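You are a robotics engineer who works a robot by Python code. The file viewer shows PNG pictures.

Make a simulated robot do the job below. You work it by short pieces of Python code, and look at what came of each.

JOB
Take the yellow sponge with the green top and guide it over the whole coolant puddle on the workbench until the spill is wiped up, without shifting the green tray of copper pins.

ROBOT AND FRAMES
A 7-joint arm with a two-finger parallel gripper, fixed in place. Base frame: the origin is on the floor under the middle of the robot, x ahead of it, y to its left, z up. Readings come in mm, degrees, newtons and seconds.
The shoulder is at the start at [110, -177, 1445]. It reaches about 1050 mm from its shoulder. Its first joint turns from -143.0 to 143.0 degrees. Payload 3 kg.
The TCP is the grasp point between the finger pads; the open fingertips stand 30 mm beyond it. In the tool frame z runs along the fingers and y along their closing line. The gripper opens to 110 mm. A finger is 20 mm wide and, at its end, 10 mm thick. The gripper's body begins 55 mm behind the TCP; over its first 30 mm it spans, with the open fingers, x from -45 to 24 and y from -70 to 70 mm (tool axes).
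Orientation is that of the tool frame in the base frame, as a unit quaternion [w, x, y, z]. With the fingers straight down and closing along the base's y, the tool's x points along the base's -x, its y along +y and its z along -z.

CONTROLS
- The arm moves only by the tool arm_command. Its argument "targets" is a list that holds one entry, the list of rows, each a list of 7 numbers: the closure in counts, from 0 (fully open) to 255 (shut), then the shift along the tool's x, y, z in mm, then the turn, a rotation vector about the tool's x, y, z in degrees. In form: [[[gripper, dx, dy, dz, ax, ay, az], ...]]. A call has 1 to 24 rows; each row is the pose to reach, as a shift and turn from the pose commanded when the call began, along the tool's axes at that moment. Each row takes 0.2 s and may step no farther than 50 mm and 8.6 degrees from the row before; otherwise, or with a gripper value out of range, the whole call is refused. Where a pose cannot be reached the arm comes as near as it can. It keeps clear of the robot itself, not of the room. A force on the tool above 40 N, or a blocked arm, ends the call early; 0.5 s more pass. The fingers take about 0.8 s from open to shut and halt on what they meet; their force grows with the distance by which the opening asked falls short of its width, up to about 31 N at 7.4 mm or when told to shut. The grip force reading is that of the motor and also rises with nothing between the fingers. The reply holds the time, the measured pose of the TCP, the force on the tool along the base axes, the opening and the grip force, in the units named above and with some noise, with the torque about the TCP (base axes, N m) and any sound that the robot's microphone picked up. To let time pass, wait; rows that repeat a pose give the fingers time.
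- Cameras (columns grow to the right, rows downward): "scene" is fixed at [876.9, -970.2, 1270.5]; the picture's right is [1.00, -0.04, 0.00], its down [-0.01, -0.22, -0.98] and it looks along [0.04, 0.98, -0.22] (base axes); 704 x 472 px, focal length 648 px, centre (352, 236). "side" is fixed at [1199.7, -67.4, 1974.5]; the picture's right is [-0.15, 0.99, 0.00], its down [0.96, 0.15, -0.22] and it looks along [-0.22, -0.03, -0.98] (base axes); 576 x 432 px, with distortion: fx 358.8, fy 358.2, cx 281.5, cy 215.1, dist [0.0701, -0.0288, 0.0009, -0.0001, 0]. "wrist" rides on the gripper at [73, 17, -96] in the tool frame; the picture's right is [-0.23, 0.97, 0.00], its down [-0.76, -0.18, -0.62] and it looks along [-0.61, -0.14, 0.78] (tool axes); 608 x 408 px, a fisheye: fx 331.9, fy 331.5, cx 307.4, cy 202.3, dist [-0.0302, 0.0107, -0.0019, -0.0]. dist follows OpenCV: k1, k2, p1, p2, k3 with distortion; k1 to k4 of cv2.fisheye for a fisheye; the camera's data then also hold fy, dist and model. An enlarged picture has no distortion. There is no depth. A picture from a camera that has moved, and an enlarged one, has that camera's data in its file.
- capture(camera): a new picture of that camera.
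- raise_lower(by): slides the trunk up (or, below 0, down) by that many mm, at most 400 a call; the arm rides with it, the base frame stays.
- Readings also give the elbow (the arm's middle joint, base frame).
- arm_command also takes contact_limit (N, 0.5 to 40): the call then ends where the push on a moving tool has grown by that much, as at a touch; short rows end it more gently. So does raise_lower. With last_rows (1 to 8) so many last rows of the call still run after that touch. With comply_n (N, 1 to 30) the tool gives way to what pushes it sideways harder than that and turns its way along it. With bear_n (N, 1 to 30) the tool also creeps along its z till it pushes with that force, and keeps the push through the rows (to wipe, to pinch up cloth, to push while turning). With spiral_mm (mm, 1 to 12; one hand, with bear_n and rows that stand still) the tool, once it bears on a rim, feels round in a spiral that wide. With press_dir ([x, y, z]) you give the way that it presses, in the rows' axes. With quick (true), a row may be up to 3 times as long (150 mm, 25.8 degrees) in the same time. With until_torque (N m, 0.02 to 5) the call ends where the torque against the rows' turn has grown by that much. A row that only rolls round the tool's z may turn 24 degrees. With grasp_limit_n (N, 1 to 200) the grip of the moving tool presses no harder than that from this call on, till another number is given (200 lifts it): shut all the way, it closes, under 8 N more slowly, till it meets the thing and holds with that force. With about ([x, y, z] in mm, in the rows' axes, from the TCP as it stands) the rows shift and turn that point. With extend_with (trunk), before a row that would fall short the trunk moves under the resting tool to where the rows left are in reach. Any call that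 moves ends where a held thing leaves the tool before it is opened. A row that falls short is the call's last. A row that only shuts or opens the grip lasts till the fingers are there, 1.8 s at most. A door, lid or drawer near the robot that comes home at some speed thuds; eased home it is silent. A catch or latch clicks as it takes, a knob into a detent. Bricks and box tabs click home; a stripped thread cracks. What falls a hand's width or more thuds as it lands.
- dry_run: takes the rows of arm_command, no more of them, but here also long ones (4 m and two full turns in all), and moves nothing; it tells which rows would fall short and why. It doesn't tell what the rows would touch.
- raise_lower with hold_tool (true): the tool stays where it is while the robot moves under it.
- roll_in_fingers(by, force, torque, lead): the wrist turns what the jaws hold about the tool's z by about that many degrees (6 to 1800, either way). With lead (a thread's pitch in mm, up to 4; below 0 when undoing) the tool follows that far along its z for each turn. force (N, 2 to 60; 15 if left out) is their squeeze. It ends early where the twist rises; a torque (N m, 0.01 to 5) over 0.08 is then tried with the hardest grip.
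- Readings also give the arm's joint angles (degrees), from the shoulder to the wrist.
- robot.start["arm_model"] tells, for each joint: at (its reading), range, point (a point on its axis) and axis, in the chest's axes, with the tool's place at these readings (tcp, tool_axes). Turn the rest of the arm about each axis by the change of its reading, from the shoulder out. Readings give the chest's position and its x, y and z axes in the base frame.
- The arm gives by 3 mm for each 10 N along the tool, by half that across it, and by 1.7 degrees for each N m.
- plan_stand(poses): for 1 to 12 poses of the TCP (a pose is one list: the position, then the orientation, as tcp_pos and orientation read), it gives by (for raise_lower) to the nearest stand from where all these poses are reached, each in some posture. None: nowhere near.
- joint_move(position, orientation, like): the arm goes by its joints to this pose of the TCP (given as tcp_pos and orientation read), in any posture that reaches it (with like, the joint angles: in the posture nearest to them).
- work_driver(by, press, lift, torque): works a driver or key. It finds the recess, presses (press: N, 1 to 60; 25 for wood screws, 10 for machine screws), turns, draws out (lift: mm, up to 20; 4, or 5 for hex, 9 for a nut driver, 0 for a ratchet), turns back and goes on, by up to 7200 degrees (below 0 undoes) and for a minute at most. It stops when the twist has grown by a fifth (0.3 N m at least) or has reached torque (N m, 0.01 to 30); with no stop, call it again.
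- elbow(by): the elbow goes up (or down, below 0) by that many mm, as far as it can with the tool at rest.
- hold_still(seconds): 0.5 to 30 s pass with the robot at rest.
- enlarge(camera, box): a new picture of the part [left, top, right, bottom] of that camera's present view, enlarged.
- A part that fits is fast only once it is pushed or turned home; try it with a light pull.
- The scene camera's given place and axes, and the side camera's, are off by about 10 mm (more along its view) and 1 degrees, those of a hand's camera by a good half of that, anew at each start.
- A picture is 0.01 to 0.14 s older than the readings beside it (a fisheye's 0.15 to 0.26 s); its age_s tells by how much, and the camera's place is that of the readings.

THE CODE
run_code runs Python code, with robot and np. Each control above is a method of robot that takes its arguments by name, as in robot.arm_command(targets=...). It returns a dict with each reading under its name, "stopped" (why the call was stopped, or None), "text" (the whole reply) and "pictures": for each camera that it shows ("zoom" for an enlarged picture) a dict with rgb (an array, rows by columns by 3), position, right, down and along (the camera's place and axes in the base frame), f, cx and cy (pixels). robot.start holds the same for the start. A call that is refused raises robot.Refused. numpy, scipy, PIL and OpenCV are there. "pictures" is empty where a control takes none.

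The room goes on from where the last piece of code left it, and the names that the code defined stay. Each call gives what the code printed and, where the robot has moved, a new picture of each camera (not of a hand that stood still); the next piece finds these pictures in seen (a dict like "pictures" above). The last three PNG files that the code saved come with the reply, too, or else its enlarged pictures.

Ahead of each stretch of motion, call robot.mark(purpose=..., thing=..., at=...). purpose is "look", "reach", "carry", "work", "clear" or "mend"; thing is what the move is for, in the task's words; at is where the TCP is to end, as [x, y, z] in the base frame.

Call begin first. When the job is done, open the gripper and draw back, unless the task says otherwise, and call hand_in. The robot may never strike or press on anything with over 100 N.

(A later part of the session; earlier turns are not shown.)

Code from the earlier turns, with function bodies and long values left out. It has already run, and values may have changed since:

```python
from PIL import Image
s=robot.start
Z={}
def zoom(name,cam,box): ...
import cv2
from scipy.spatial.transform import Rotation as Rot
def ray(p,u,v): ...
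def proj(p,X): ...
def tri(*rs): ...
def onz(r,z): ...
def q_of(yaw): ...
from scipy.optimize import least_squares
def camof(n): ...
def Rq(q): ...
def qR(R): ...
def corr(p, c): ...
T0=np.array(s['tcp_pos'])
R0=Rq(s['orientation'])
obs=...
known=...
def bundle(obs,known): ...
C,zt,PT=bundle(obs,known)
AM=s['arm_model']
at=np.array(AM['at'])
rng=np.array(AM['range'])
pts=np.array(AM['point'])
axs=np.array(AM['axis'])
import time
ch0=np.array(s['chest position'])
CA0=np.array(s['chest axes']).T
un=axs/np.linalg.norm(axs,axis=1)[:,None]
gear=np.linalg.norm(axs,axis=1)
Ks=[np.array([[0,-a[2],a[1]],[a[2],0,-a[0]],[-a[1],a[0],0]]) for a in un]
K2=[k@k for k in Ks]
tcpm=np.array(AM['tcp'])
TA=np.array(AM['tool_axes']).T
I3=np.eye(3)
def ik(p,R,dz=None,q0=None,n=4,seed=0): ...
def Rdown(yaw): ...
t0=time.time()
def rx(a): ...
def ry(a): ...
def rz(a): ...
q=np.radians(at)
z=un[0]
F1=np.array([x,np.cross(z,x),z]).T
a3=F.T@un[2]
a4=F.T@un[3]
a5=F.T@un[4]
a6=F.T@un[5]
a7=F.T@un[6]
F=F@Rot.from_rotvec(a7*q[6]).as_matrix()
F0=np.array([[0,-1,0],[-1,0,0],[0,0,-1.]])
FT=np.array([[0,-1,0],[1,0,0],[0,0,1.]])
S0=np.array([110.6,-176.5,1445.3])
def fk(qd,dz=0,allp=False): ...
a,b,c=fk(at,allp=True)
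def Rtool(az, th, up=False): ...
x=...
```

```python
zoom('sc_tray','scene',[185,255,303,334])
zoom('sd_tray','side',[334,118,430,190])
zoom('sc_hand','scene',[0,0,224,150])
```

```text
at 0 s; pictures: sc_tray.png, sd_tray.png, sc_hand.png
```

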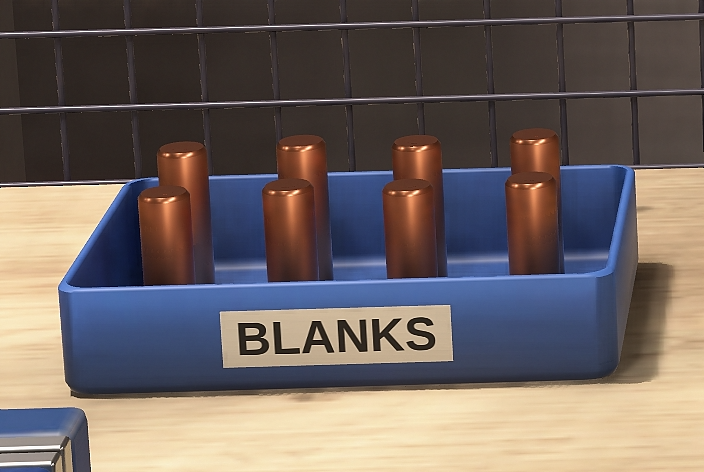

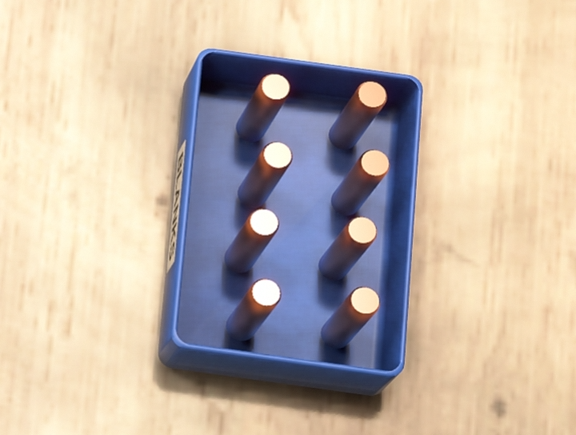

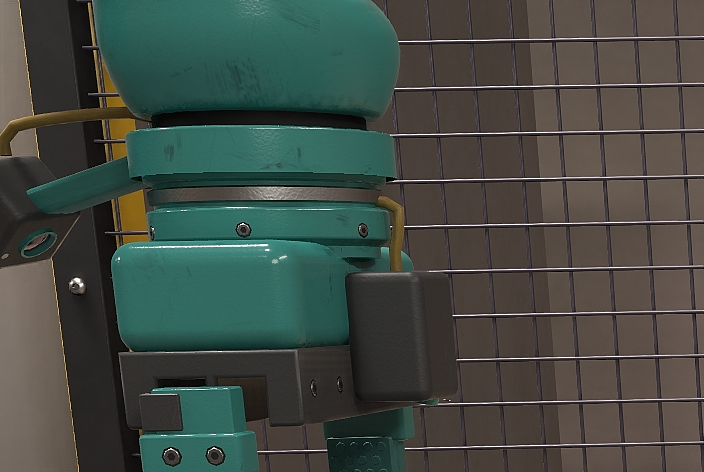

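```python
def cr(n,u,v): return ray(corr(Z[n],C[camof(n)]),u,v)
def T(*o): 
    X,e=tri(*[cr(*a) for a in o]);return X,np.round(e,1)
print('pin1',T(('sc_tray',530,178),('sd_tray',266,293)))
print('pin2',T(('sc_tray',534,134),('sd_tray',365,301)))
print('pin3',T(('sc_tray',407,185),('sd_tray',264,222)))
print('tray NR',T(('sc_tray',617,274),('sd_tray',170,345)))
print('tray FR',T(('sc_tray',636,165),('sd_tray',405,374)))
print('tray NL',T(('sc_tray',57,291),('sd_tray',198,47)))
def ony(r,y): o,d=r;return o+d*(y-o[1])/d[1]
def onx(r,x): o,d=r;return o+d*(x-o[0])/d[0]
tl=lambda X:R0.T@(X-T0)
for n,u,v in (('sd_gr',182,229),('sd_gr',267,241),('sd_gr',205,285),('sd_gr',282,296),('sc_hand',425,273),('sc_hand',430,401),('sc_hand',457,396)):
    print('box',tl(onx(cr(n,u,v),T0[0]+45)))
for u,v in ((394,135),(395,180),(127,131),(400,60),(93,20),(0,155),(0,265)):
    print('sil',tl(ony(cr('sc_hand',u,v),T0[1])))
print('edge',onz(cr('sd_pu',163,0),zt),onz(cr('sd_pu',85,434),zt),onz(cr('sc_pu',350,425),zt),onz(cr('sc_vise',21,414),zt),onz(cr('side',439,108),zt))
print('vise body',onz(cr('sd_vise',415,280),960),onz(cr('sd_vise',402,400),893),onz(cr('sd_vise',240,270),1005),onz(cr('sd_vise',265,222),1005))
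im=Z['sd_pu']['rgb'].astype(int)
m=((im[...,0]-im[...,1])<12)&((im[...,1]-im[...,2])>10);m[:, :190]=0;m[:,390:]=0;m[:110]=0;m[320:]=0
m=cv2.morphologyEx(m.astype(np.uint8),cv2.MORPH_OPEN,np.ones((3,3)));m=cv2.morphologyEx(m,cv2.MORPH_CLOSE,np.ones((9,9)))
ct=max(cv2.findContours(m,cv2.RETR_EXTERNAL,cv2.CHAIN_APPROX_NONE)[0],key=cv2.contourArea)[:,0]
PUD=np.array([onz(cr('sd_pu',u,v),zt) for u,v in ct[::6]]);print('puddle',PUD.min(0),PUD.max(0),PUD.mean(0))
o=Z['sd_pu']['rgb'].copy();cv2.polylines(o,[ct],True,(255,0,0),1);Image.fromarray(o).save('o.png')
im=Z['sd_sp']['rgb'].astype(int);m=((im[...,1]-im[...,0])>8)&((im[...,1]-im[...,2])>8)
ct=max(cv2.findContours(m.astype(np.uint8),cv2.RETR_EXTERNAL,cv2.CHAIN_APPROX_NONE)[0],key=cv2.contourArea)[:,0]
SP=np.array([onz(cr('sd_sp',u,v),911) for u,v in ct]);print(cv2.minAreaRect(SP[:,:2].astype(np.float32)))
print('sponge bottom front',onz(cr('sc_sp',290,324),zt),ony(cr('sc_sp',290,324),154.5),ony(cr('sc_sp',290,226),156))
```

```text
pin1 (array([755.4, 178. , 934.2]), array([0.1, 0.1]))
pin2 (array([752.4, 227.8, 934.2]), array([0.1, 0.1]))
pin3 (array([717.4, 173.9, 934.3]), array([0.1, 0.1]))
tray NR (array([783.8, 136.1, 915.9]), array([0.7, 0.7]))
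tray FR (array([781.8, 256.1, 914.9]), array([1.2, 1.2]))
tray NL (array([615.2, 135.9, 915.4]), array([0.1, 0.1]))
box [-44.8 -13.8 -94.2]
box [-44.8  19.7 -93.9]
box [-44.9 -15.3 -61.3]
box [-44.9  16.3 -60.8]
box [-44.8 -11.  -93.5]
box [-44.9 -17.1 -58.5]
box [-44.9   9.9 -58.6]
sil [ -36.4    0.  -131.4]
sil [ -35.5    0.  -119.2]
sil [  37.2    0.  -133.6]
sil [ -39.9    0.  -151.3]
sil [  43.    0. -163.]
sil [  73.     0.  -127.7]
sil [ 76.9   0.  -97.9]
edge [ 766.8 -246.   880.5] [1005.5 -245.5  880.5] [ 873.2 -246.3  880.5] [ 501.9 -246.2  880.5] [499.5 371.  880.5]
vise body [ 668.5 -122.   960. ] [ 713.9 -122.2  893. ] [ 700.6 -216.5 1005. ] [ 669.5 -207.4 1005. ]
puddle [ 823.8 -205.5  880.5] [ 924.7 -117.2  880.5] [ 872.3 -159.8  880.5]
((879.7058715820312, 200.8080596923828), (94.30501556396484, 64.63604736328125), 81.62460327148438)
sponge bottom front [874.7 155.6 880.5] [874.7 154.5 880.9] [875.5 156.  912.3]
at 0 s; pictures: o.png
```

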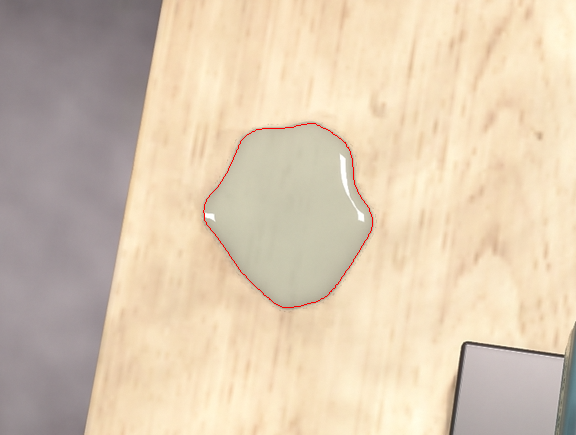

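```python
def boxpts(lo,hi,st=5):
    g=[np.linspace(a,b,max(2,int(abs(b-a)/st)+1)) for a,b in zip(lo,hi)]
    G=np.array(np.meshgrid(*g)).reshape(3,-1).T
    k=np.any(np.isclose(G,lo)|np.isclose(G,hi),axis=1);return G[k]
def cylpts(r,z0,z1): return np.array([[r*np.cos(a),r*np.sin(a),z] for z in np.arange(z0,z1+1,5) for a in np.linspace(0,2*np.pi,40)])
def handpts(gap):
    g=gap/2
    return dict(fing=np.vstack([boxpts([-10,g,-55],[10,g+14,30]),boxpts([-10,-g-14,-55],[10,-g,30]),boxpts([-12,-g-18,-66],[12,g+18,-53])]),
     body=boxpts([-24,-70,-100],[24,70,-55]),box=boxpts([-45,-18,-95],[-24,18,-58]),
     wr=np.vstack([cylpts(37,-135,-100),cylpts(45,-200,-140)]),cam=boxpts([55,-10,-130],[102,45,-88]))
OB=dict(tray=([613,134,880],[785,258,916]),pin1=([747,170,880],[764,186,935]),pin2=([744,220,880],[761,236,935]),pins=([630,165,880],[728,238,935]),
 gbase=([937,-63,880],[1058,97,921]),gtop=([965,-22,920],[1030,88,1167]),
 vjaw=([556,-275,880],[703,-205,1008]),vbody=([585,-300,880],[672,-120,990]),vbase=([540,-246,880],[716,-120,905]),vh=([548,-335,910],[712,-300,945]))
def dbox(Pn,b): return np.linalg.norm(np.maximum(0,np.maximum(np.array(b[0])-Pn,Pn-np.array(b[1]))),axis=1)
HP={g:handpts(g) for g in (110,92)}
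def clear(p,R,gap=110,q=None,dz=0,n=3):
    r=[]
    for k,H in HP[gap].items():
        W=p+H@R.T
        for o,b in OB.items(): r.append((round(dbox(W,b).min(),1),k,o))
        r.append((round(W[:,2].min()-zt,1),k,'table'))
    if q is not None:
        A=fk(q,dz,True)[2][:-1]
        for o,b in list(OB.items())+[('table',([500,-246,0],[2000,371,881]))]: r.append((round(dbox(A,b).min()-55,1),'arm',o))
    return [(float(a),b,c) for a,b,c in sorted(r)[:n]]
SPC=np.array([879.7,200.8])
for az in (-8.4,-5,-2):
  for th in (48,50,52,54):
    R=Rtool(az,th,True);f=np.array([np.cos(np.radians(az)),np.sin(np.radians(az))])
    p=np.r_[SPC-12*f,914]
    rad=np.r_[p[:2]-S0[:2],0];rad/=np.linalg.norm(rad)
    x,e=ik(p+40*rad,R,q0=[-28,31,-2,0,-43,-20,-122],n=1)
    a,b=fk(x[:7],x[7]); x2,e2=ik(p,R,q0=x[:7]+[3,0,-3,1,0,0,0],n=1)
    print(az,th,'margin',round(40-e*e/np.linalg.norm(a-p-40*rad),1),'dz',round(x[7]),x2,round(e2,1),clear(p,R))
```

```text
-8.4 48 margin -11.5 dz -254 [ -34.3   32.5   -1.2   -0.8  -36.3  -20.2 -126.7 -247.1] 10.3 [(6.0, 'fing', 'table'), (7.9, 'box', 'tray'), (11.9, 'box', 'pin2')]
-8.4 50 margin -7.6 dz -259 [ -34.6   32.6   -1.3   -0.9  -38.5  -20.  -125.3 -252.7] 7.1 [(5.6, 'box', 'tray'), (6.5, 'fing', 'table'), (8.6, 'box', 'pin2')]
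-8.4 52 margin -4.0 dz -265 [ -34.9   32.6   -1.3   -1.   -40.7  -19.7 -123.8 -258.4] 4.0 [(3.8, 'box', 'tray'), (6.1, 'box', 'pin2'), (7.1, 'fing', 'table')]
-8.4 54 margin -0.5 dz -271 [ -31.5   31.6   -3.9   -0.2  -43.1  -19.9 -121.5 -249.2] 1.7 [(1.9, 'box', 'tray'), (5.0, 'box', 'pin2'), (7.8, 'fing', 'table')]
-5 48 margin -6.4 dz -244 [ -26.1   32.1   -6.4   -0.1  -34.3  -20.5 -128.6 -246.5] 6.1 [(6.0, 'fing', 'table'), (8.1, 'box', 'tray'), (10.2, 'box', 'pin1')]
-5 50 margin -2.1 dz -246 [ -26.4   31.8   -6.4    0.   -36.4  -20.3 -127.5 -246.8] 2.7 [(5.9, 'box', 'tray'), (6.5, 'fing', 'table'), (8.4, 'box', 'pin1')]
-5 52 margin 3.6 dz -264 [ -27.3   31.5   -6.    -1.3  -41.1  -18.4 -121.7 -216.3] 0.0 [(4.2, 'box', 'tray'), (5.8, 'box', 'pin2'), (7.1, 'box', 'pin1')]
-5 54 margin 7.3 dz -270 [ -28.8   30.9   -5.2   -2.5  -47.2  -16.5 -114.9 -181.3] 0.0 [(1.9, 'box', 'tray'), (4.7, 'box', 'pin2'), (6.9, 'box', 'pin1')]
-2 48 margin -2.6 dz -243 [ -24.2   32.4   -7.2   -0.6  -32.5  -19.8 -131.  -245.6] 1.9 [(6.0, 'fing', 'table'), (8.5, 'box', 'pin1'), (8.5, 'box', 'tray')]
-2 50 margin 2.4 dz -244 [ -24.5   32.1   -7.2   -0.4  -34.8  -19.5 -129.6 -246.2] 2.2 [(5.8, 'box', 'pin1'), (6.3, 'box', 'tray'), (6.5, 'fing', 'table')]
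-2 52 margin 8.2 dz -275 [ -37.8   28.1    1.8    1.4  -36.7  -16.8 -130.1 -160.4] 0.0 [(2.3, 'box', 'pin1'), (4.8, 'box', 'tray'), (5.2, 'box', 'pin2')]
-2 54 margin 13.6 dz -269 [ -20.    30.7  -10.6   -2.4  -47.1  -16.1 -114.8 -173. ] 0.0 [(0.8, 'box', 'pin1'), (1.9, 'box', 'tray'), (4.1, 'box', 'pin2')]
at 0 s; pictures: none, as the robot has not moved
```

```python
from scipy.spatial.transform import Slerp
def fl(az):
    a=np.radians(az);return np.array([np.cos(a),np.sin(a),0]),np.array([-np.sin(a),np.cos(a),0])
TH=49;AZG=-4.5;BACK=17
Rg=Rtool(AZG,TH,True);f,l=fl(AZG)
pg=np.r_[SPC,919]-BACK*f-1.5*l
print(pg,clear(pg,Rg,n=5))
for dz in (-200,-225,-250,-275):
    x,e=ik(pg,Rg,dz=dz,q0=[-26,32,-6,0,-35,-20,-129],n=1);print(dz,x,round(e,2))
qg,e=ik(pg,Rg,dz=-245,q0=[-26,32,-6,0,-35,-20,-129],n=1);qg=qg[:7]
for t in np.linspace(0,1,11):
    q_=at+(qg-at)*t;p,R=fk(q_);print(round(t,1),p,clear(p,R,q=q_,n=1))
def rows_from(p0,Ra,poses,grip):
    return [[float(grip)]+(Ra.T@(p-p0)).tolist()+np.degrees(Rot.from_matrix(Ra.T@R).as_rotvec()).tolist() for p,R in poses]
path=[fk(at+(qg-at)*t) for t in np.linspace(0,1,25)[1:-1]]+[(pg+[0,0,245],Rg)]
print(robot.dry_run(targets=[rows_from(T0,R0,path,0)])['text'])
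for az in (-20,-30,-40):
    R=Rtool(az,TH,True);f,l=fl(az)
    for c in ([815,-135],[815,-185],[930,-150],[930,-185]):
        p=np.r_[c,917]-BACK*f;x,e=ik(p,R,dz=-200,q0=[30,32,-20,0,-20,-20,-150],n=1)
        print(az,c,x,round(e,1),clear(p,R,92,x[:7],x[7],n=4)[1:])
```

```text
[862.6 200.6 919. ] [(7.8, 'box', 'tray'), (8.0, 'box', 'pin1'), (10.6, 'box', 'pin2'), (11.3, 'fing', 'table'), (22.9, 'wr', 'pin2')]
-200 [ -26.7   30.5   -6.     0.4  -36.6  -19.6 -127.1 -200. ] 1.18
-225 [ -26.6   31.4   -6.1    0.1  -35.7  -20.2 -128.  -225. ] 0.56
-250 [ -26.5   32.2   -6.3    0.1  -34.6  -20.8 -129.3 -250. ] 0.66
-275 [ -26.2   32.8   -6.5    0.4  -33.5  -21.6 -130.8 -275. ] 0.81
0.0 [ 653.6 -384.3 1199.9] [(166.8, 'fing', 'vjaw')]
0.1 [ 708.4 -353.2 1203.4] [(160.9, 'fing', 'vjaw')]
0.2 [ 758.1 -314.5 1205.6] [(157.1, 'fing', 'vjaw')]
0.3 [ 801.6 -268.5 1206.3] [(159.1, 'fing', 'vjaw')]
0.4 [ 838.  -215.8 1205.1] [(166.5, 'fing', 'vjaw')]
0.5 [ 866.4 -157.  1202. ] [(146.4, 'fing', 'gtop')]
0.6 [ 886.   -92.7 1197.1] [(65.5, 'fing', 'gtop')]
0.7 [ 896.1  -23.8 1190.7] [(23.8, 'fing', 'gtop')]
0.8 [ 896.    48.8 1182.9] [(20.3, 'fing', 'gtop')]
0.9 [ 885.2  124.2 1174. ] [(72.1, 'fing', 'gtop')]
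1.0 [ 863.1  201.  1164. ] [(88.8, 'fing', 'gtop')]
every row is in reach
-20 [815, -135] [  21.7   13.9  -36.    18.8  -73.1  -26.  -166.9 -200. ] 0.0 [(9.3, 'fing', 'table'), (13.6, 'arm', 'vbody'), (17.4, 'body', 'vbody')]
-20 [815, -185] [  26.    13.6  -36.    19.3  -70.1  -25.9 -172.  -200. ] 4.9 [(0.0, 'wr', 'vbody'), (0.1, 'arm', 'vbody'), (9.3, 'fing', 'table')]
-20 [930, -150] [  31.1   28.2  -27.6    3.1  -39.6  -21.3 -131.2 -200. ] 0.0 [(22.1, 'arm', 'vjaw'), (24.2, 'fing', 'gbase'), (27.8, 'arm', 'vbody')]
-20 [930, -185] [  36.    28.3  -28.7    2.9  -38.1  -20.8 -133.4 -200. ] 0.0 [(9.3, 'fing', 'table'), (28.2, 'arm', 'vbody'), (40.6, 'box', 'table')]
-30 [815, -135] [  34.1   37.   -36.    -4.3  -26.6  -22.8 -101.4 -200. ] 49.9 [(14.3, 'body', 'vbody'), (17.9, 'wr', 'vbody'), (24.7, 'box', 'vbase')]
-30 [815, -185] [  26.2   14.6  -36.    17.3  -77.6  -26.6 -156.8 -200. ] 0.0 [(2.5, 'arm', 'vbody'), (3.3, 'body', 'vjaw'), (9.3, 'fing', 'table')]
-30 [930, -150] [  18.    30.2  -20.8    0.9  -40.8  -22.3 -119.1 -200. ] 5.7 [(18.9, 'fing', 'gbase'), (37.4, 'body', 'gbase'), (40.1, 'arm', 'vbody')]
-30 [930, -185] [  21.3   30.2  -20.9    1.   -39.5  -21.9 -121.8 -200. ] 10.0 [(39.6, 'arm', 'vbody'), (40.6, 'box', 'table'), (42.0, 'arm', 'vjaw')]
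-40 [815, -135] [  26.4   18.3  -36.    11.9  -79.8  -29.9 -130.1 -200. ] 0.0 [(15.1, 'body', 'vbody'), (30.0, 'body', 'vbase'), (34.8, 'fing', 'vbase')]
-40 [815, -185] [  36.7   37.   -36.    -4.3  -28.1  -24.2  -95.7 -200. ] 38.2 [(9.3, 'fing', 'table'), (15.1, 'body', 'vbody'), (17.3, 'body', 'vjaw')]
-40 [930, -150] [  11.1   30.2  -17.5    0.9  -44.6  -24.2 -110.9 -200. ] 7.6 [(14.5, 'fing', 'gbase'), (23.5, 'body', 'gbase'), (40.6, 'box', 'table')]
-40 [930, -185] [  13.7   30.4  -17.3    0.7  -43.2  -23.7 -113.  -200. ] 2.3 [(31.3, 'body', 'gbase'), (40.5, 'arm', 'vbody'), (40.6, 'box', 'table')]
at 0 s; pictures: scene, wrist, side
```

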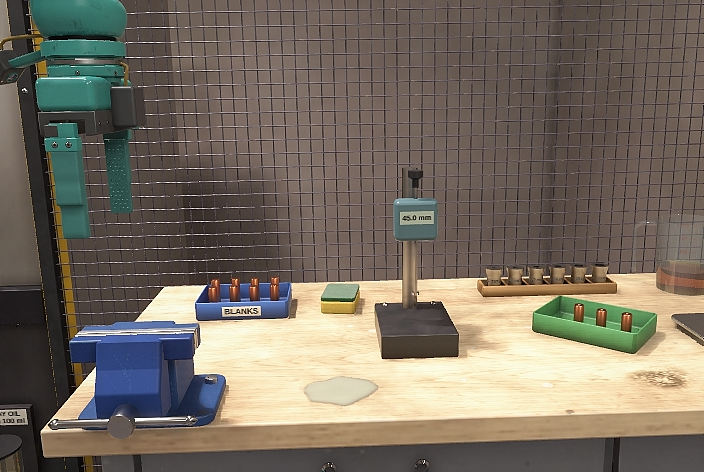

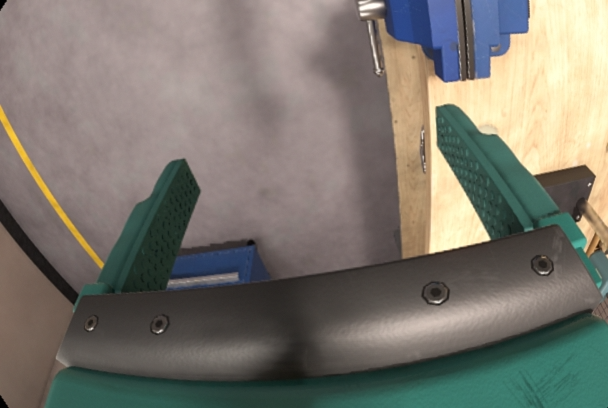

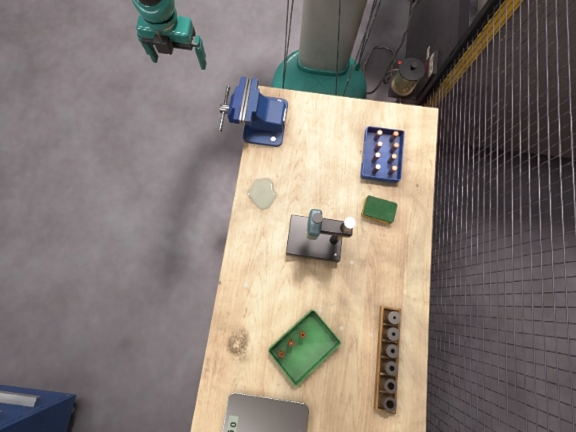

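```python
ppre=pg+[0,0,240]
ts=np.linspace(0,1,201);JP=[fk(at+(qg-at)*t) for t in ts]
rv=Rot.from_matrix(R0.T@Rg).as_rotvec();print('geodesic',np.degrees(rv),np.degrees(np.linalg.norm(rv)))
print('joint path mid',np.degrees(Rot.from_matrix(R0.T@JP[100][1]).as_rotvec()),'len',sum(np.degrees(Rot.from_matrix(a[1].T@b[1]).magnitude()) for a,b in zip(JP,JP[1:])))
mid=Rot.from_matrix(R0.T@JP[100][1]).as_rotvec()
if rv@mid<0: rv=rv*(1-2*np.pi/np.linalg.norm(rv))
w=np.r_[.4,.8,np.ones(19),.9,.65,.3];u=np.cumsum(w)/w.sum()
def bez(a,b,c,t): return (1-t)**2*a+2*t*(1-t)*b+t*t*c
path=[(bez(T0,np.array([850,-150,1200.]),ppre,t),R0@Rot.from_rotvec(rv*t).as_matrix()) for t in u]
def steps(p0,Ra,path):
    L=[(p0,Ra)]+path
    return max(np.linalg.norm(a[0]-b[0]) for a,b in zip(L,L[1:])),max(np.degrees(Rot.from_matrix(a[1].T@b[1]).magnitude()) for a,b in zip(L,L[1:]))
print(steps(T0,R0,path),min(clear(p,R,n=1)[0] for p,R in path))
rows1=rows_from(T0,R0,path,0)
r=robot.dry_run(targets=[rows1]);print({k:v for k,v in r.items() if k!='pictures'})
```

```text
geodesic [  73.1    2.9 -160. ] 175.9034905794253
joint path mid [ 24.6 -14.9 -77.3] len 179.33180931137775
(np.float64(31.04258583382737), np.float64(7.977482565960353)) (50.8, 'fing', 'gtop')
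{'stopped': None, 'text': 'every row is in reach', 'every row is in reach': ''}
at 0 s; pictures: scene, wrist, side
```

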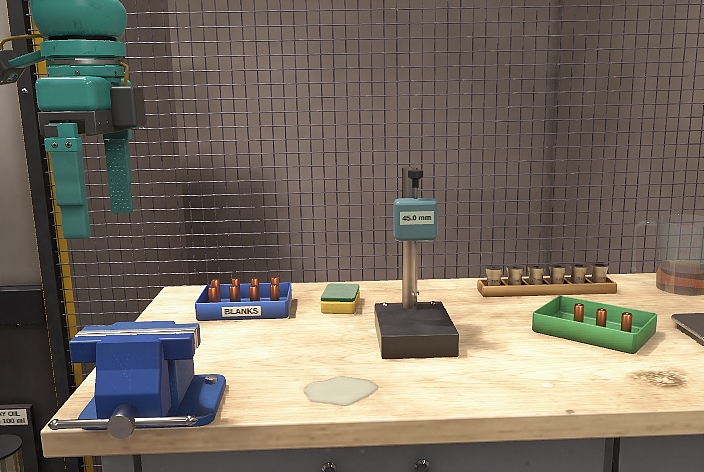

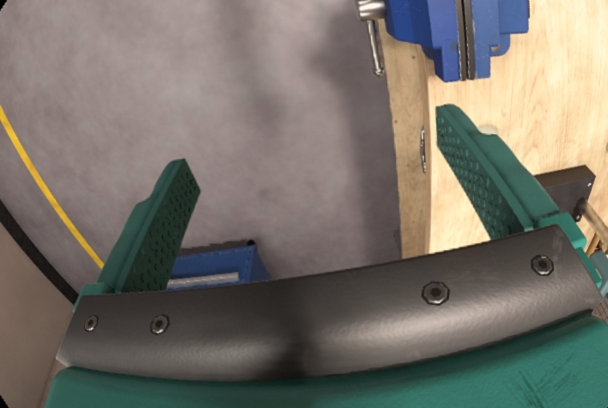

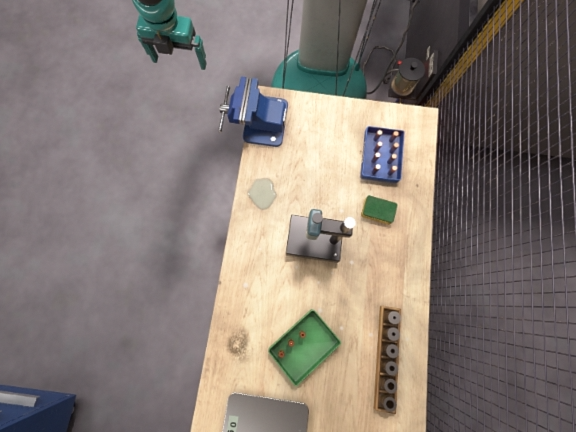

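```python
def show(r):
    global last
    last=r
    print(r['text']);
    R=Rq(r['orientation']);z=R[:,2]
    print('lean',round(np.degrees(np.arccos(-z[2])),2),'az',round(np.degrees(np.arctan2(z[1],z[0])),2),'closing line',np.round(R[:,1],3).tolist())
robot.mark(purpose='reach',thing='yellow sponge with the green top',at=pg.round(1).tolist())
r=robot.arm_command(targets=[rows1]);show(r)
print('aim',ppre,'model',fk(r['joint angles'],r['chest position'][2]-ch0[2])[0])
```

```text
time_s: 5.5
tcp_pos: [862.4, 202.7, 1159.8]
orientation: [0.017, 0.909, -0.036, 0.415]
force: [0.1, 0.6, 0.5]
wrist_torque: [0.0, -0.01, 0.0]
finger_gap: 110.0
grasp_force: 0.1
joint angles: [-24.7, 33.1, -7.8, -1.6, -35.6, -19.8, -125.4]
elbow: [506.4, 93.0, 1331.3]
joints allow a turn about the tool's z of: [300.0, -40.0]
trunk travel left (down, up): [-752.0, 138.0]
chest position: [2.3, 0.4, 1358.8]
chest axes: [[1.0, 0.0002, -0.0023], [-0.0002, 1.0, 0.0001], [0.0023, -0.0001, 1.0]]
lean 49.08 az -4.61 closing line [-0.08, -0.997, 0.001]
aim [ 862.6  200.6 1159. ] model [ 860.1  204.6 1161.9]
at 5 s; pictures: scene, wrist, side
```

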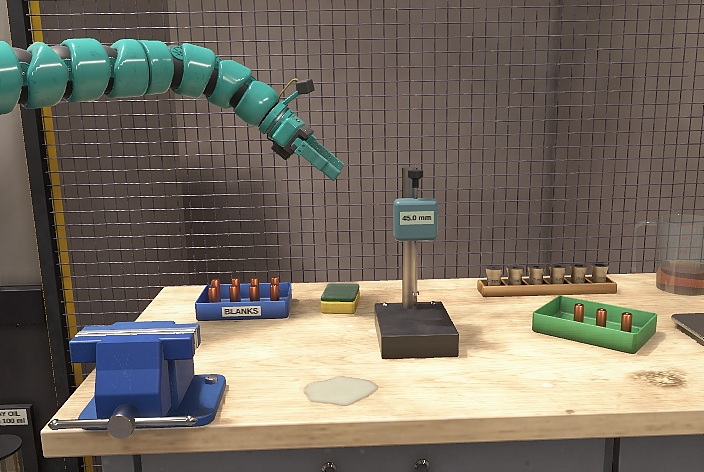

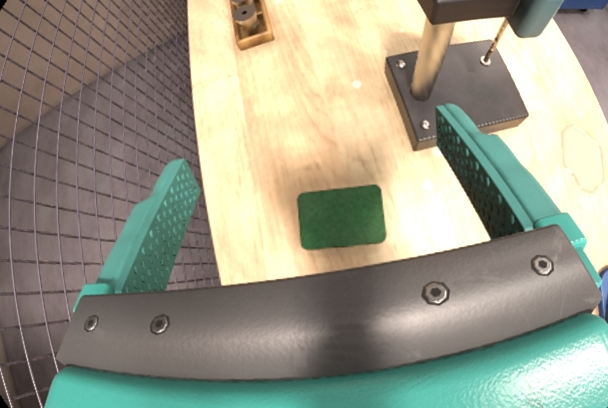

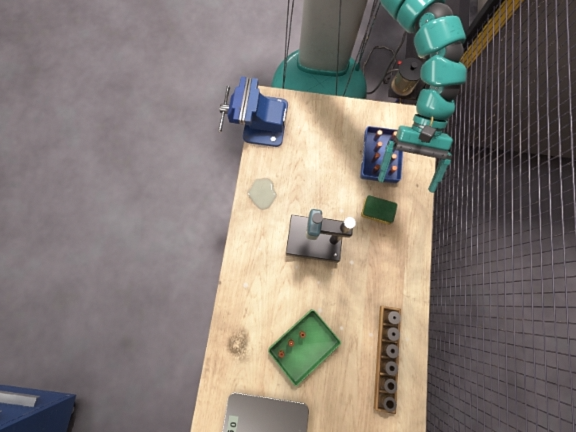

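```python
T1=np.array(last['tcp_pos']);R1=Rq(last['orientation'])
Z['wrist1']=seen['wrist']
zoom('w1','wrist',[280,40,460,260])
zoom('sd_h1','side',[365,120,465,195])
zoom('sc_h1','scene',[250,110,368,189])
for n in ('sd_h1','sc_h1'):
    p=corr(Z[n],C[camof(n)])
    print(n,[(v,proj(p,T1+R1@np.array(v)).round(0).tolist()) for v in ([10,55,30],[-10,55,30],[10,-55,30],[-10,-55,30],[10,65,30],[-10,65,30])])
p=corr(Z['w1'],C['wrist'])
for k in ('spNL','spNR','spFR','spFL','gscrewL','gscrewR','gFL','gFR','T_spot1'): print(k,proj(p,PT[k]))
```

```text
sd_h1 [([10, 55, 30], [117.0, 367.0]), ([-10, 55, 30], [111.0, 350.0]), ([10, -55, 30], [383.0, 425.0]), ([-10, -55, 30], [372.0, 406.0]), ([10, 65, 30], [93.0, 362.0]), ([-10, 65, 30], [88.0, 345.0])]
sc_h1 [([10, 55, 30], [549.0, 365.0]), ([-10, 55, 30], [506.0, 417.0]), ([10, -55, 30], [571.0, 324.0]), ([-10, -55, 30], [532.0, 372.0]), ([10, 65, 30], [547.0, 369.0]), ([-10, 65, 30], [504.0, 421.0])]
spNL [336.6 554.6]
spNR [316.1 414.5]
spFR [116.7 441.5]
spFL [126.3 576. ]
gscrewL [443.2 261.5]
gscrewR [385.9  98.8]
gFL [419.5 309.5]
gFR [342.8  82.8]
T_spot1 [437.8 419.3]
at 5 s; pictures: w1.png, sd_h1.png, sc_h1.png
```

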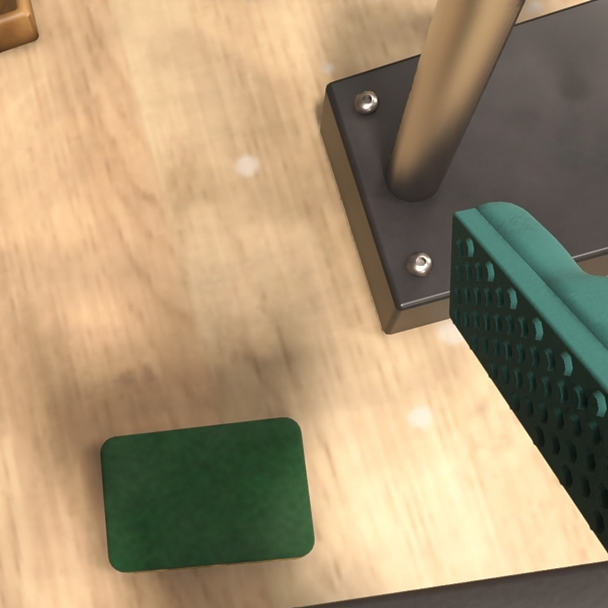

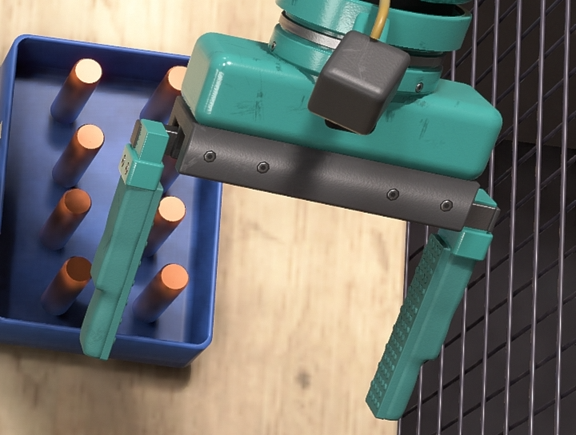

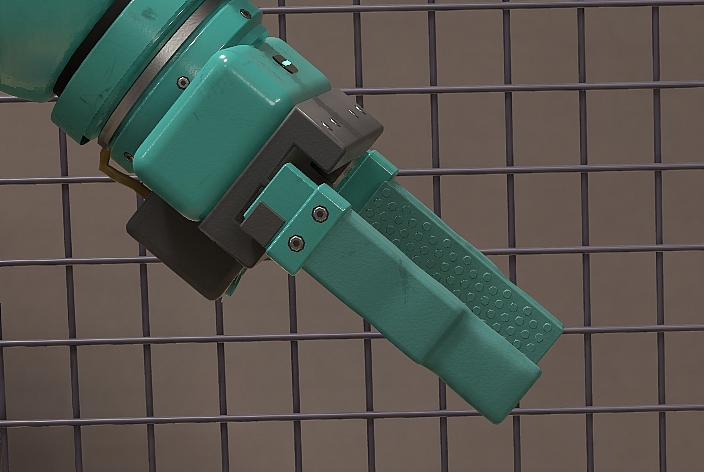

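```python
obs['spNL'].append(('w1',316,557));obs['spNR'].append(('w1',299,416));obs['spFR'].append(('w1',99,438));obs['spFL'].append(('w1',109,573))
obs['gscrewL'].append(('w1',422,262));obs['gscrewR'].append(('w1',367,99));obs['gFL'].append(('w1',398,310));obs['gFR'].append(('w1',326,84));obs['T_spot1'].append(('w1',419,417))
tp=lambda v:T1+R1@np.array(v)
known+=[(tp([10,55,30]),('sd_h1',108,360),3),(tp([10,-55,30]),('sd_h1',376,418),3),(tp([-10,-55,30]),('sd_h1',366,400),3),
 (tp([10,55,30]),('sc_h1',543,371),3),(tp([-10,65,30]),('sc_h1',498,426),3),(tp([10,-55,30]),('sc_h1',565,329),3),
 (tp([10,55,30]),('w1',453,213),4),(tp([-10,55,30]),('w1',449,318),4)]
obs['pin1']=[('sc_tray',530,178),('sd_tray',266,293)];obs['pin2']=[('sc_tray',534,134),('sd_tray',365,301)]
obs['trNR']=[('sc_tray',617,274),('sd_tray',170,345)]
C,zt,PT=bundle(obs,known)
def sponge_rect(n,z):
    im=Z[n]['rgb'].astype(int);m=((im[...,1]-im[...,0])>6)&((im[...,1]-im[...,2])>0.25*im[...,1])
    ct=max(cv2.findContours(m.astype(np.uint8),cv2.RETR_EXTERNAL,cv2.CHAIN_APPROX_NONE)[0],key=cv2.contourArea)[:,0]
    S=np.array([onz(cr(n,u,v),z) for u,v in ct]);return cv2.minAreaRect(S[:,:2].astype(np.float32))
print(sponge_rect('w1',zt+30),sponge_rect('sd_sp',zt+30))
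```

```text
cost 28.61785083299072 table 878.8793408692386 0.9304542003514743
scene [-2.39, -5.15, -25.15, 0.25, -0.61, 1.05]
side [-5.68, 0.45, 8.68, 0.85, 1.28, 0.36]
wrist [-0.89, 1.88, 2.15, -0.62, 0.05, -0.07]
spNL [843.4 164.8 912.4] [1.2 1.5 1.6]
spNR [907.4 155.4 911.4] [1.1 1.5 1.6]
spFR [920.1 249.  910.7] [1.1 1.7 1.8]
spFL [856.8 259.  911.3] [1.2 1.7 1.8]
T_pud+x [ 928.4 -150.8  878.6] [1.2 2.3 1.1]
T_pud-y [ 879.9 -202.9  878.7] [1.2 1.7 1.1]
T_pud+y [ 875.1 -112.4  879. ] [1.1 1.8 1.1]
gNL [940.9 -58.8 918.6] [0.8 1.  0.8]
gNR [1059.5  -58.6  918.5] [1.  1.1 0.9]
gFR [1059.6  100.8  918.5] [0.8 0.9 0.9]
gFL [940.8 100.8 918.5] [0.7 0.8 0.8]
gscrewR [1042.4   86.2  923.2] [0.8 0.9 0.9]
gscrewL [958.   86.  923.3] [0.7 0.8 0.9]
T_spot1 [896.3  96.7 878.9] [0.6 0.7 0.9]
T_spot2 [934.1  70.1 878.8] [0.8 1.6 1. ]
T_spot3 [1090.1  -20.3  879.1] [1.  1.1 1. ]
knob [1000.3   -2.  1165.6] [1.1 1.5 1.9]
col [ 999.9   74.  1160. ] [1.1 1.5 2.1]
bolt [ 696.3 -148.7  901.4] [0.9 1.4 1.3]
ballR [ 705.5 -316.3  924.8] [0.7 1.  1.2]
ballL [ 552.3 -315.7  924.5] [0.7 1.2 1.4]
jawR [ 700.2 -240.5 1004.5] [0.6 0.9 0.9]
jawL [ 558.9 -241.2 1004.2] [0.9 1.3 1.1]
pin1 [756.2 184.  933.3] [0.8 1.4 1.2]
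pin2 [753.1 234.3 933.5] [0.8 1.6 1.3]
trNR [785.2 141.8 914.6] [0.8 1.4 1.2]
known res [ 0.2  0.4 -1.3  0.1 -0.2  0.4  0.5 -0.9 -0.8 -0.  -0.6 -0.2 -4.9  1.2
 -4.9  1.  -0.3  0.   0.   0.3 -0.1  0.5 -1.8  0.2 -2.2  0.   0.  -0.4
 -0.2 -0.1  0.   0.3  1.3 -1.   1.3 -0.6]
((881.7928466796875, 207.28497314453125), (95.1785659790039, 64.88727569580078), 81.63500213623047) ((881.5210571289062, 207.01687622070312), (95.38497161865234, 65.32798767089844), 81.53349304199219)
at 5 s; pictures: none, as the robot has not moved
```

```python
for n,Tt,Rt in (('wrist0',T0,R0),('w_vise',T0,R0),('wrist1',T1,R1),('w1',T1,R1)):
    p=Z[n];print(n,Rt.T@(p['position']-Tt),np.round(Rt.T@p['along'],4).tolist(),p['f'],p['cx'],p['cy'])
for n,u,v,Rt in (('w_vise',191,451,R0),('w1',453,213,R1),('wrist0',436,108,R0),('wrist1',436,108,R1)):
    print(n,np.round(Rt.T@ray(Z[n],u,v)[1],4).tolist())
for Xk,o,sg in known: print(o,proj(corr(Z[o[0]],C[camof(o[0])]),Xk))
for i in range(3):
    r=robot.capture(camera='wrist');print(r['text'],r['pictures']['wrist']['position'])
```

```text
wrist0 [ 73.2  18.8 -95.9] [-0.6064, -0.1408, 0.7826] 331.9 307.4 202.3
w_vise [ 73.2  18.8 -95.9] [-0.6064, -0.1408, 0.7826] 592.7 -59.2 638.9
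wrist1 [ 72.5  14.9 -94.5] [-0.6085, -0.1447, 0.7802] 331.9 307.4 202.3
w1 [ 72.5  14.9 -94.5] [-0.6085, -0.1447, 0.7802] 779.4 123.6 458.8
w_vise [-0.4078, 0.2892, 0.8661]
w1 [-0.4119, 0.2853, 0.8654]
wrist0 [-0.4126, 0.2898, 0.8636]
wrist1 [-0.4153, 0.2857, 0.8637]
('sc_gr', 387, 361) [387.4 361.7]
('sc_gr', 459, 360) [456.5 360.1]
('sc_gr', 222, 450) [221.5 451.1]
('sc_gr', 319, 443) [320.6 440.3]
('sd_gr', 449, 374) [446.6 373.9]
('sd_gr', 189, 339) [187.1 338.5]
('w_vise', 191, 451) [171.5 455.8]
('w_vise', 190, 531) [170.5 535. ]
('wrist0', 185, 158) [184.5 158.1]
('wrist0', 201, 191) [201.1 191.4]
('sd_h1', 108, 360) [107.8 361.6]
('sd_h1', 376, 418) [370.6 418.6]
('sd_h1', 366, 400) [359.4 400.1]
('sc_h1', 543, 371) [543.  369.7]
('sc_h1', 498, 426) [497.5 425.7]
('sc_h1', 565, 329) [565.1 329.8]
('w1', 453, 213) [458.3 208.9]
('w1', 449, 318) [454.2 315.4]
taken [ 837.4  189.9 1276.5]
taken [ 837.4  189.9 1276.5]
taken [ 837.4  189.9 1276.5]
at 5 s; pictures: none, as the robot has not moved
```

```python
r=robot.raise_lower(by=-200);show(r)
T2=np.array(r['tcp_pos']);R2=Rq(r['orientation'])
zoom('w2','wrist',[160,40,470,300])
zoom('sc_h2','scene',[250,235,375,319])
zoom('sd_h2','side',[334,160,430,232])
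```

```text
time_s: 8.5
tcp_pos: [862.7, 203.3, 959.3]
orientation: [0.016, 0.909, -0.036, 0.415]
force: [-0.7, 0.2, 1.2]
wrist_torque: [0.02, 0.02, 0.02]
finger_gap: 110.0
grasp_force: 0.0
joint angles: [-24.3, 33.2, -8.0, -1.7, -35.5, -19.8, -125.2]
elbow: [507.0, 92.3, 1130.0]
trunk travel left (down, up): [-552.0, 338.0]
chest position: [3.1, 0.3, 1158.0]
chest axes: [[1.0, 0.0, -0.0024], [0.0, 1.0, 0.0001], [0.0024, -0.0001, 1.0]]
lean 49.08 az -4.48 closing line [-0.079, -0.997, -0.001]
at 8 s; pictures: scene, wrist, side, w2.png, sc_h2.png, sd_h2.png
```

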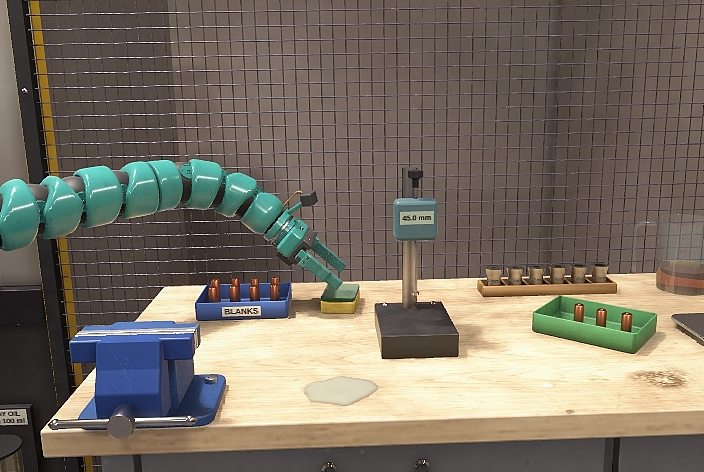

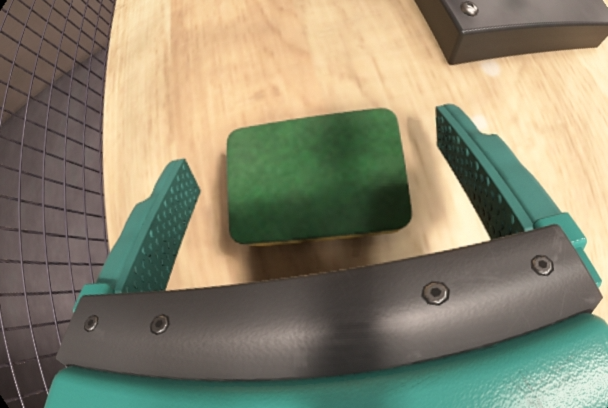

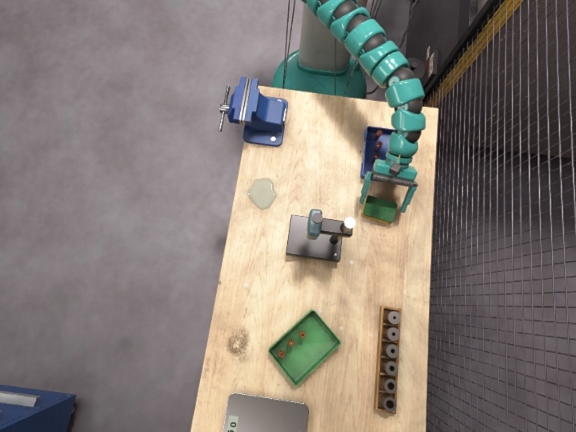

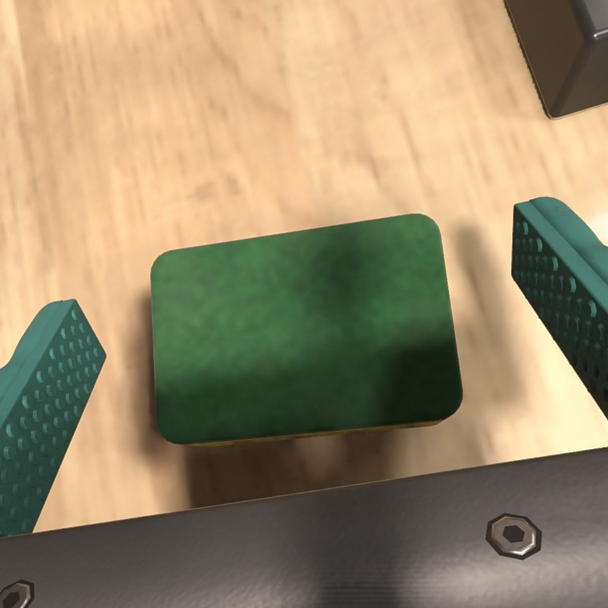

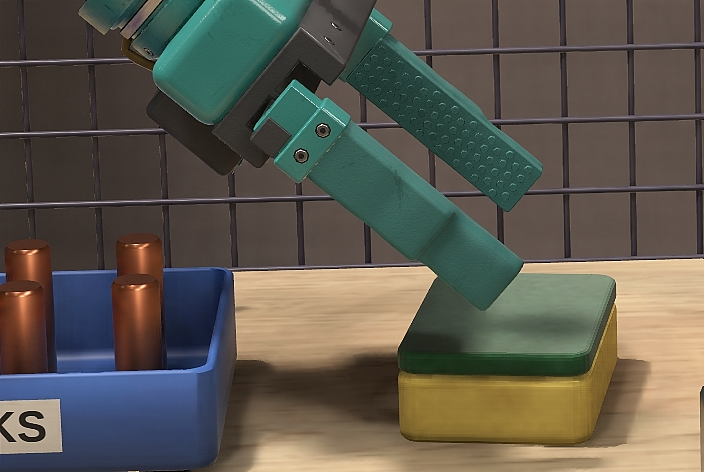

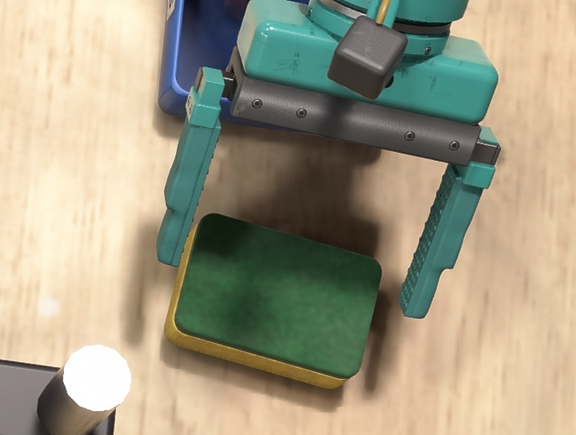

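```python
print('cam',R2.T@(Z['w2']['position']-T2))
a=T(('w2',513,206),('sc_h2',524,263));b=T(('w2',76,299),('sc_h2',544,166),('sd_h2',404,315));c=T(('w2',107,356),('sc_h2',507,213),('sd_h2',400,296))
print(a,b,c,'mid',(a[0]+b[0])/2,'expected',T2+R2@[10,0,30],np.linalg.norm(a[0]-b[0]))
for z in (909,911): print(z,sponge_rect('w2',z))
print('box corners',ony(cr('sc_h2',226,177),191),ony(cr('sc_h2',145,110),193),'model',T2+R2@[-45,18,-58],T2+R2@[-45,18,-95])
print('tray',ony(cr('sc_h2',225,315),200),'pin',ony(cr('sc_h2',160,280),184),ony(cr('sc_h2',161,239),234))
pg2=T2+[0,2,-41.5]
OB.update(tray=([613,140,879],[786,264,915]),pin1=([748,176,879],[765,192,934]),pin2=([745,226,879],[762,243,934]),pins=([630,170,879],[729,245,934]),gbase=([939,-61,879],[1061,102,920]),gtop=([967,-20,920],[1033,91,1167]))
print(clear(pg2,R2,n=4))
rows=rows_from(T2,R2,[(T2+np.array(d),R2) for d in ([0,1.2,-8],[0,2,-18],[0,2,-28],[0,2,-36],[0,2,-41.5])],0)
print(robot.dry_run(targets=[rows])['text'])
```

```text
cam [ 72.8  17.1 -96.4]
(array([886.1, 143.9, 947.2]), array([0.1, 0.1])) (array([894.9, 257.2, 948.9]), array([1.3, 0.7, 0.8])) (array([881.6, 259.4, 932.2]), array([1.3, 0.3, 1.6])) mid [890.5 200.5 948. ] expected [891.8 201.  947.2] 113.69247815493392
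909 ((881.3392333984375, 204.93765258789062), (96.39501953125, 65.75426483154297), 81.64575958251953)
911 ((880.783203125, 204.75421142578125), (95.23464965820312, 64.96270751953125), 81.64570617675781)
box corners [787.5 191.  966.3] [761.3 193.  989.6] model [788.2 191.1 963.3] [760.3 193.3 987.5]
tray [784.5 200.  915.3] pin [764.5 184.  933.1] [760.8 234.  933.1]
[(6.6, 'box', 'pin1'), (7.1, 'box', 'tray'), (9.8, 'box', 'pin2'), (11.7, 'fing', 'table')]
every row is in reach
at 8 s; pictures: scene, wrist, side
```

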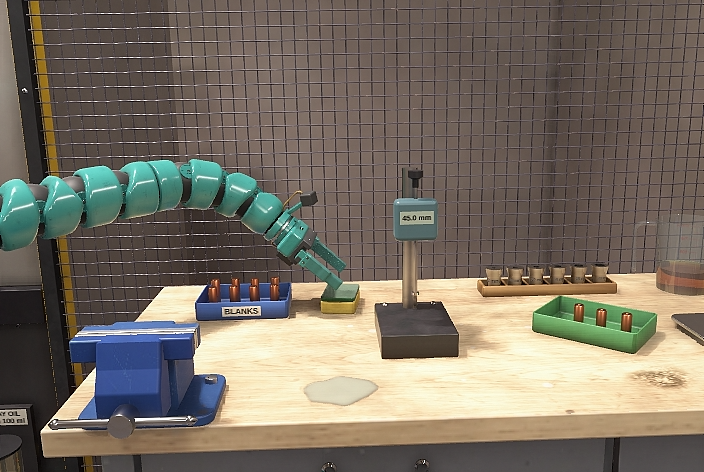

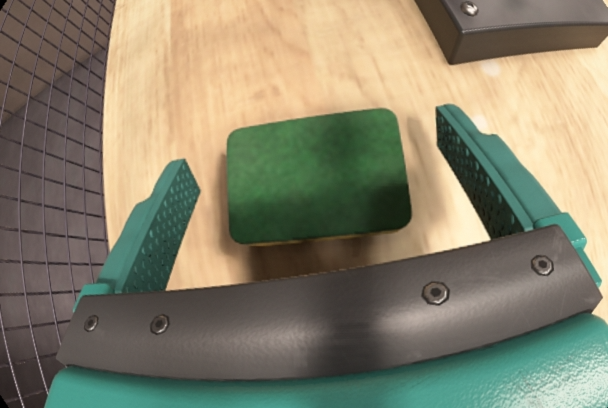

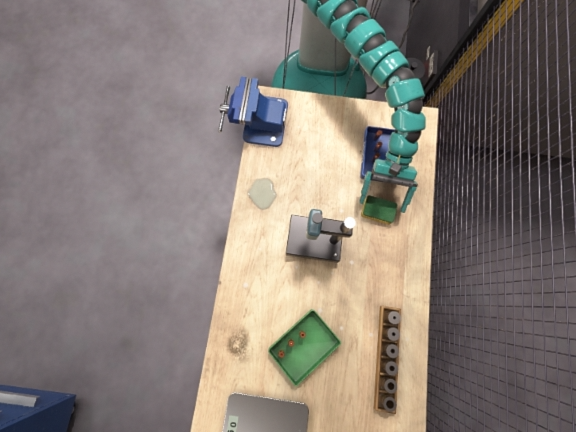

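```python
rows=rows_from(T2,R2,[(T2+np.array(d),R2) for d in ([0,1.5,-9],[0,2.5,-18],[0,2.5,-27],[0,2.5,-35],[0,2.5,-42])],0)
r=robot.arm_command(targets=[rows],contact_limit=5);show(r)
zoom('w3','wrist',[160,40,470,300])
zoom('sc_h3','scene',[250,245,375,329])
```

```text
time_s: 11.4
tcp_pos: [860.6, 204.0, 917.2]
orientation: [0.017, 0.91, -0.036, 0.413]
force: [-1.1, -0.3, 0.1]
wrist_torque: [0.01, -0.02, 0.03]
finger_gap: 110.0
grasp_force: 0.1
joint angles: [-28.0, 29.6, -5.6, 1.8, -36.5, -20.6, -128.9]
elbow: [501.8, 93.3, 1074.6]
joints allow a turn about the tool's z of: [300.0, -50.0]
trunk travel left (down, up): [-552.0, 338.0]
chest position: [2.9, 0.1, 1158.8]
chest axes: [[1.0, 0.0001, -0.0022], [-0.0001, 1.0, -0.0001], [0.0022, 0.0001, 1.0]]
lean 48.82 az -4.62 closing line [-0.08, -0.997, 0.001]
at 11 s; pictures: scene, wrist, side, w3.png, sc_h3.png
```

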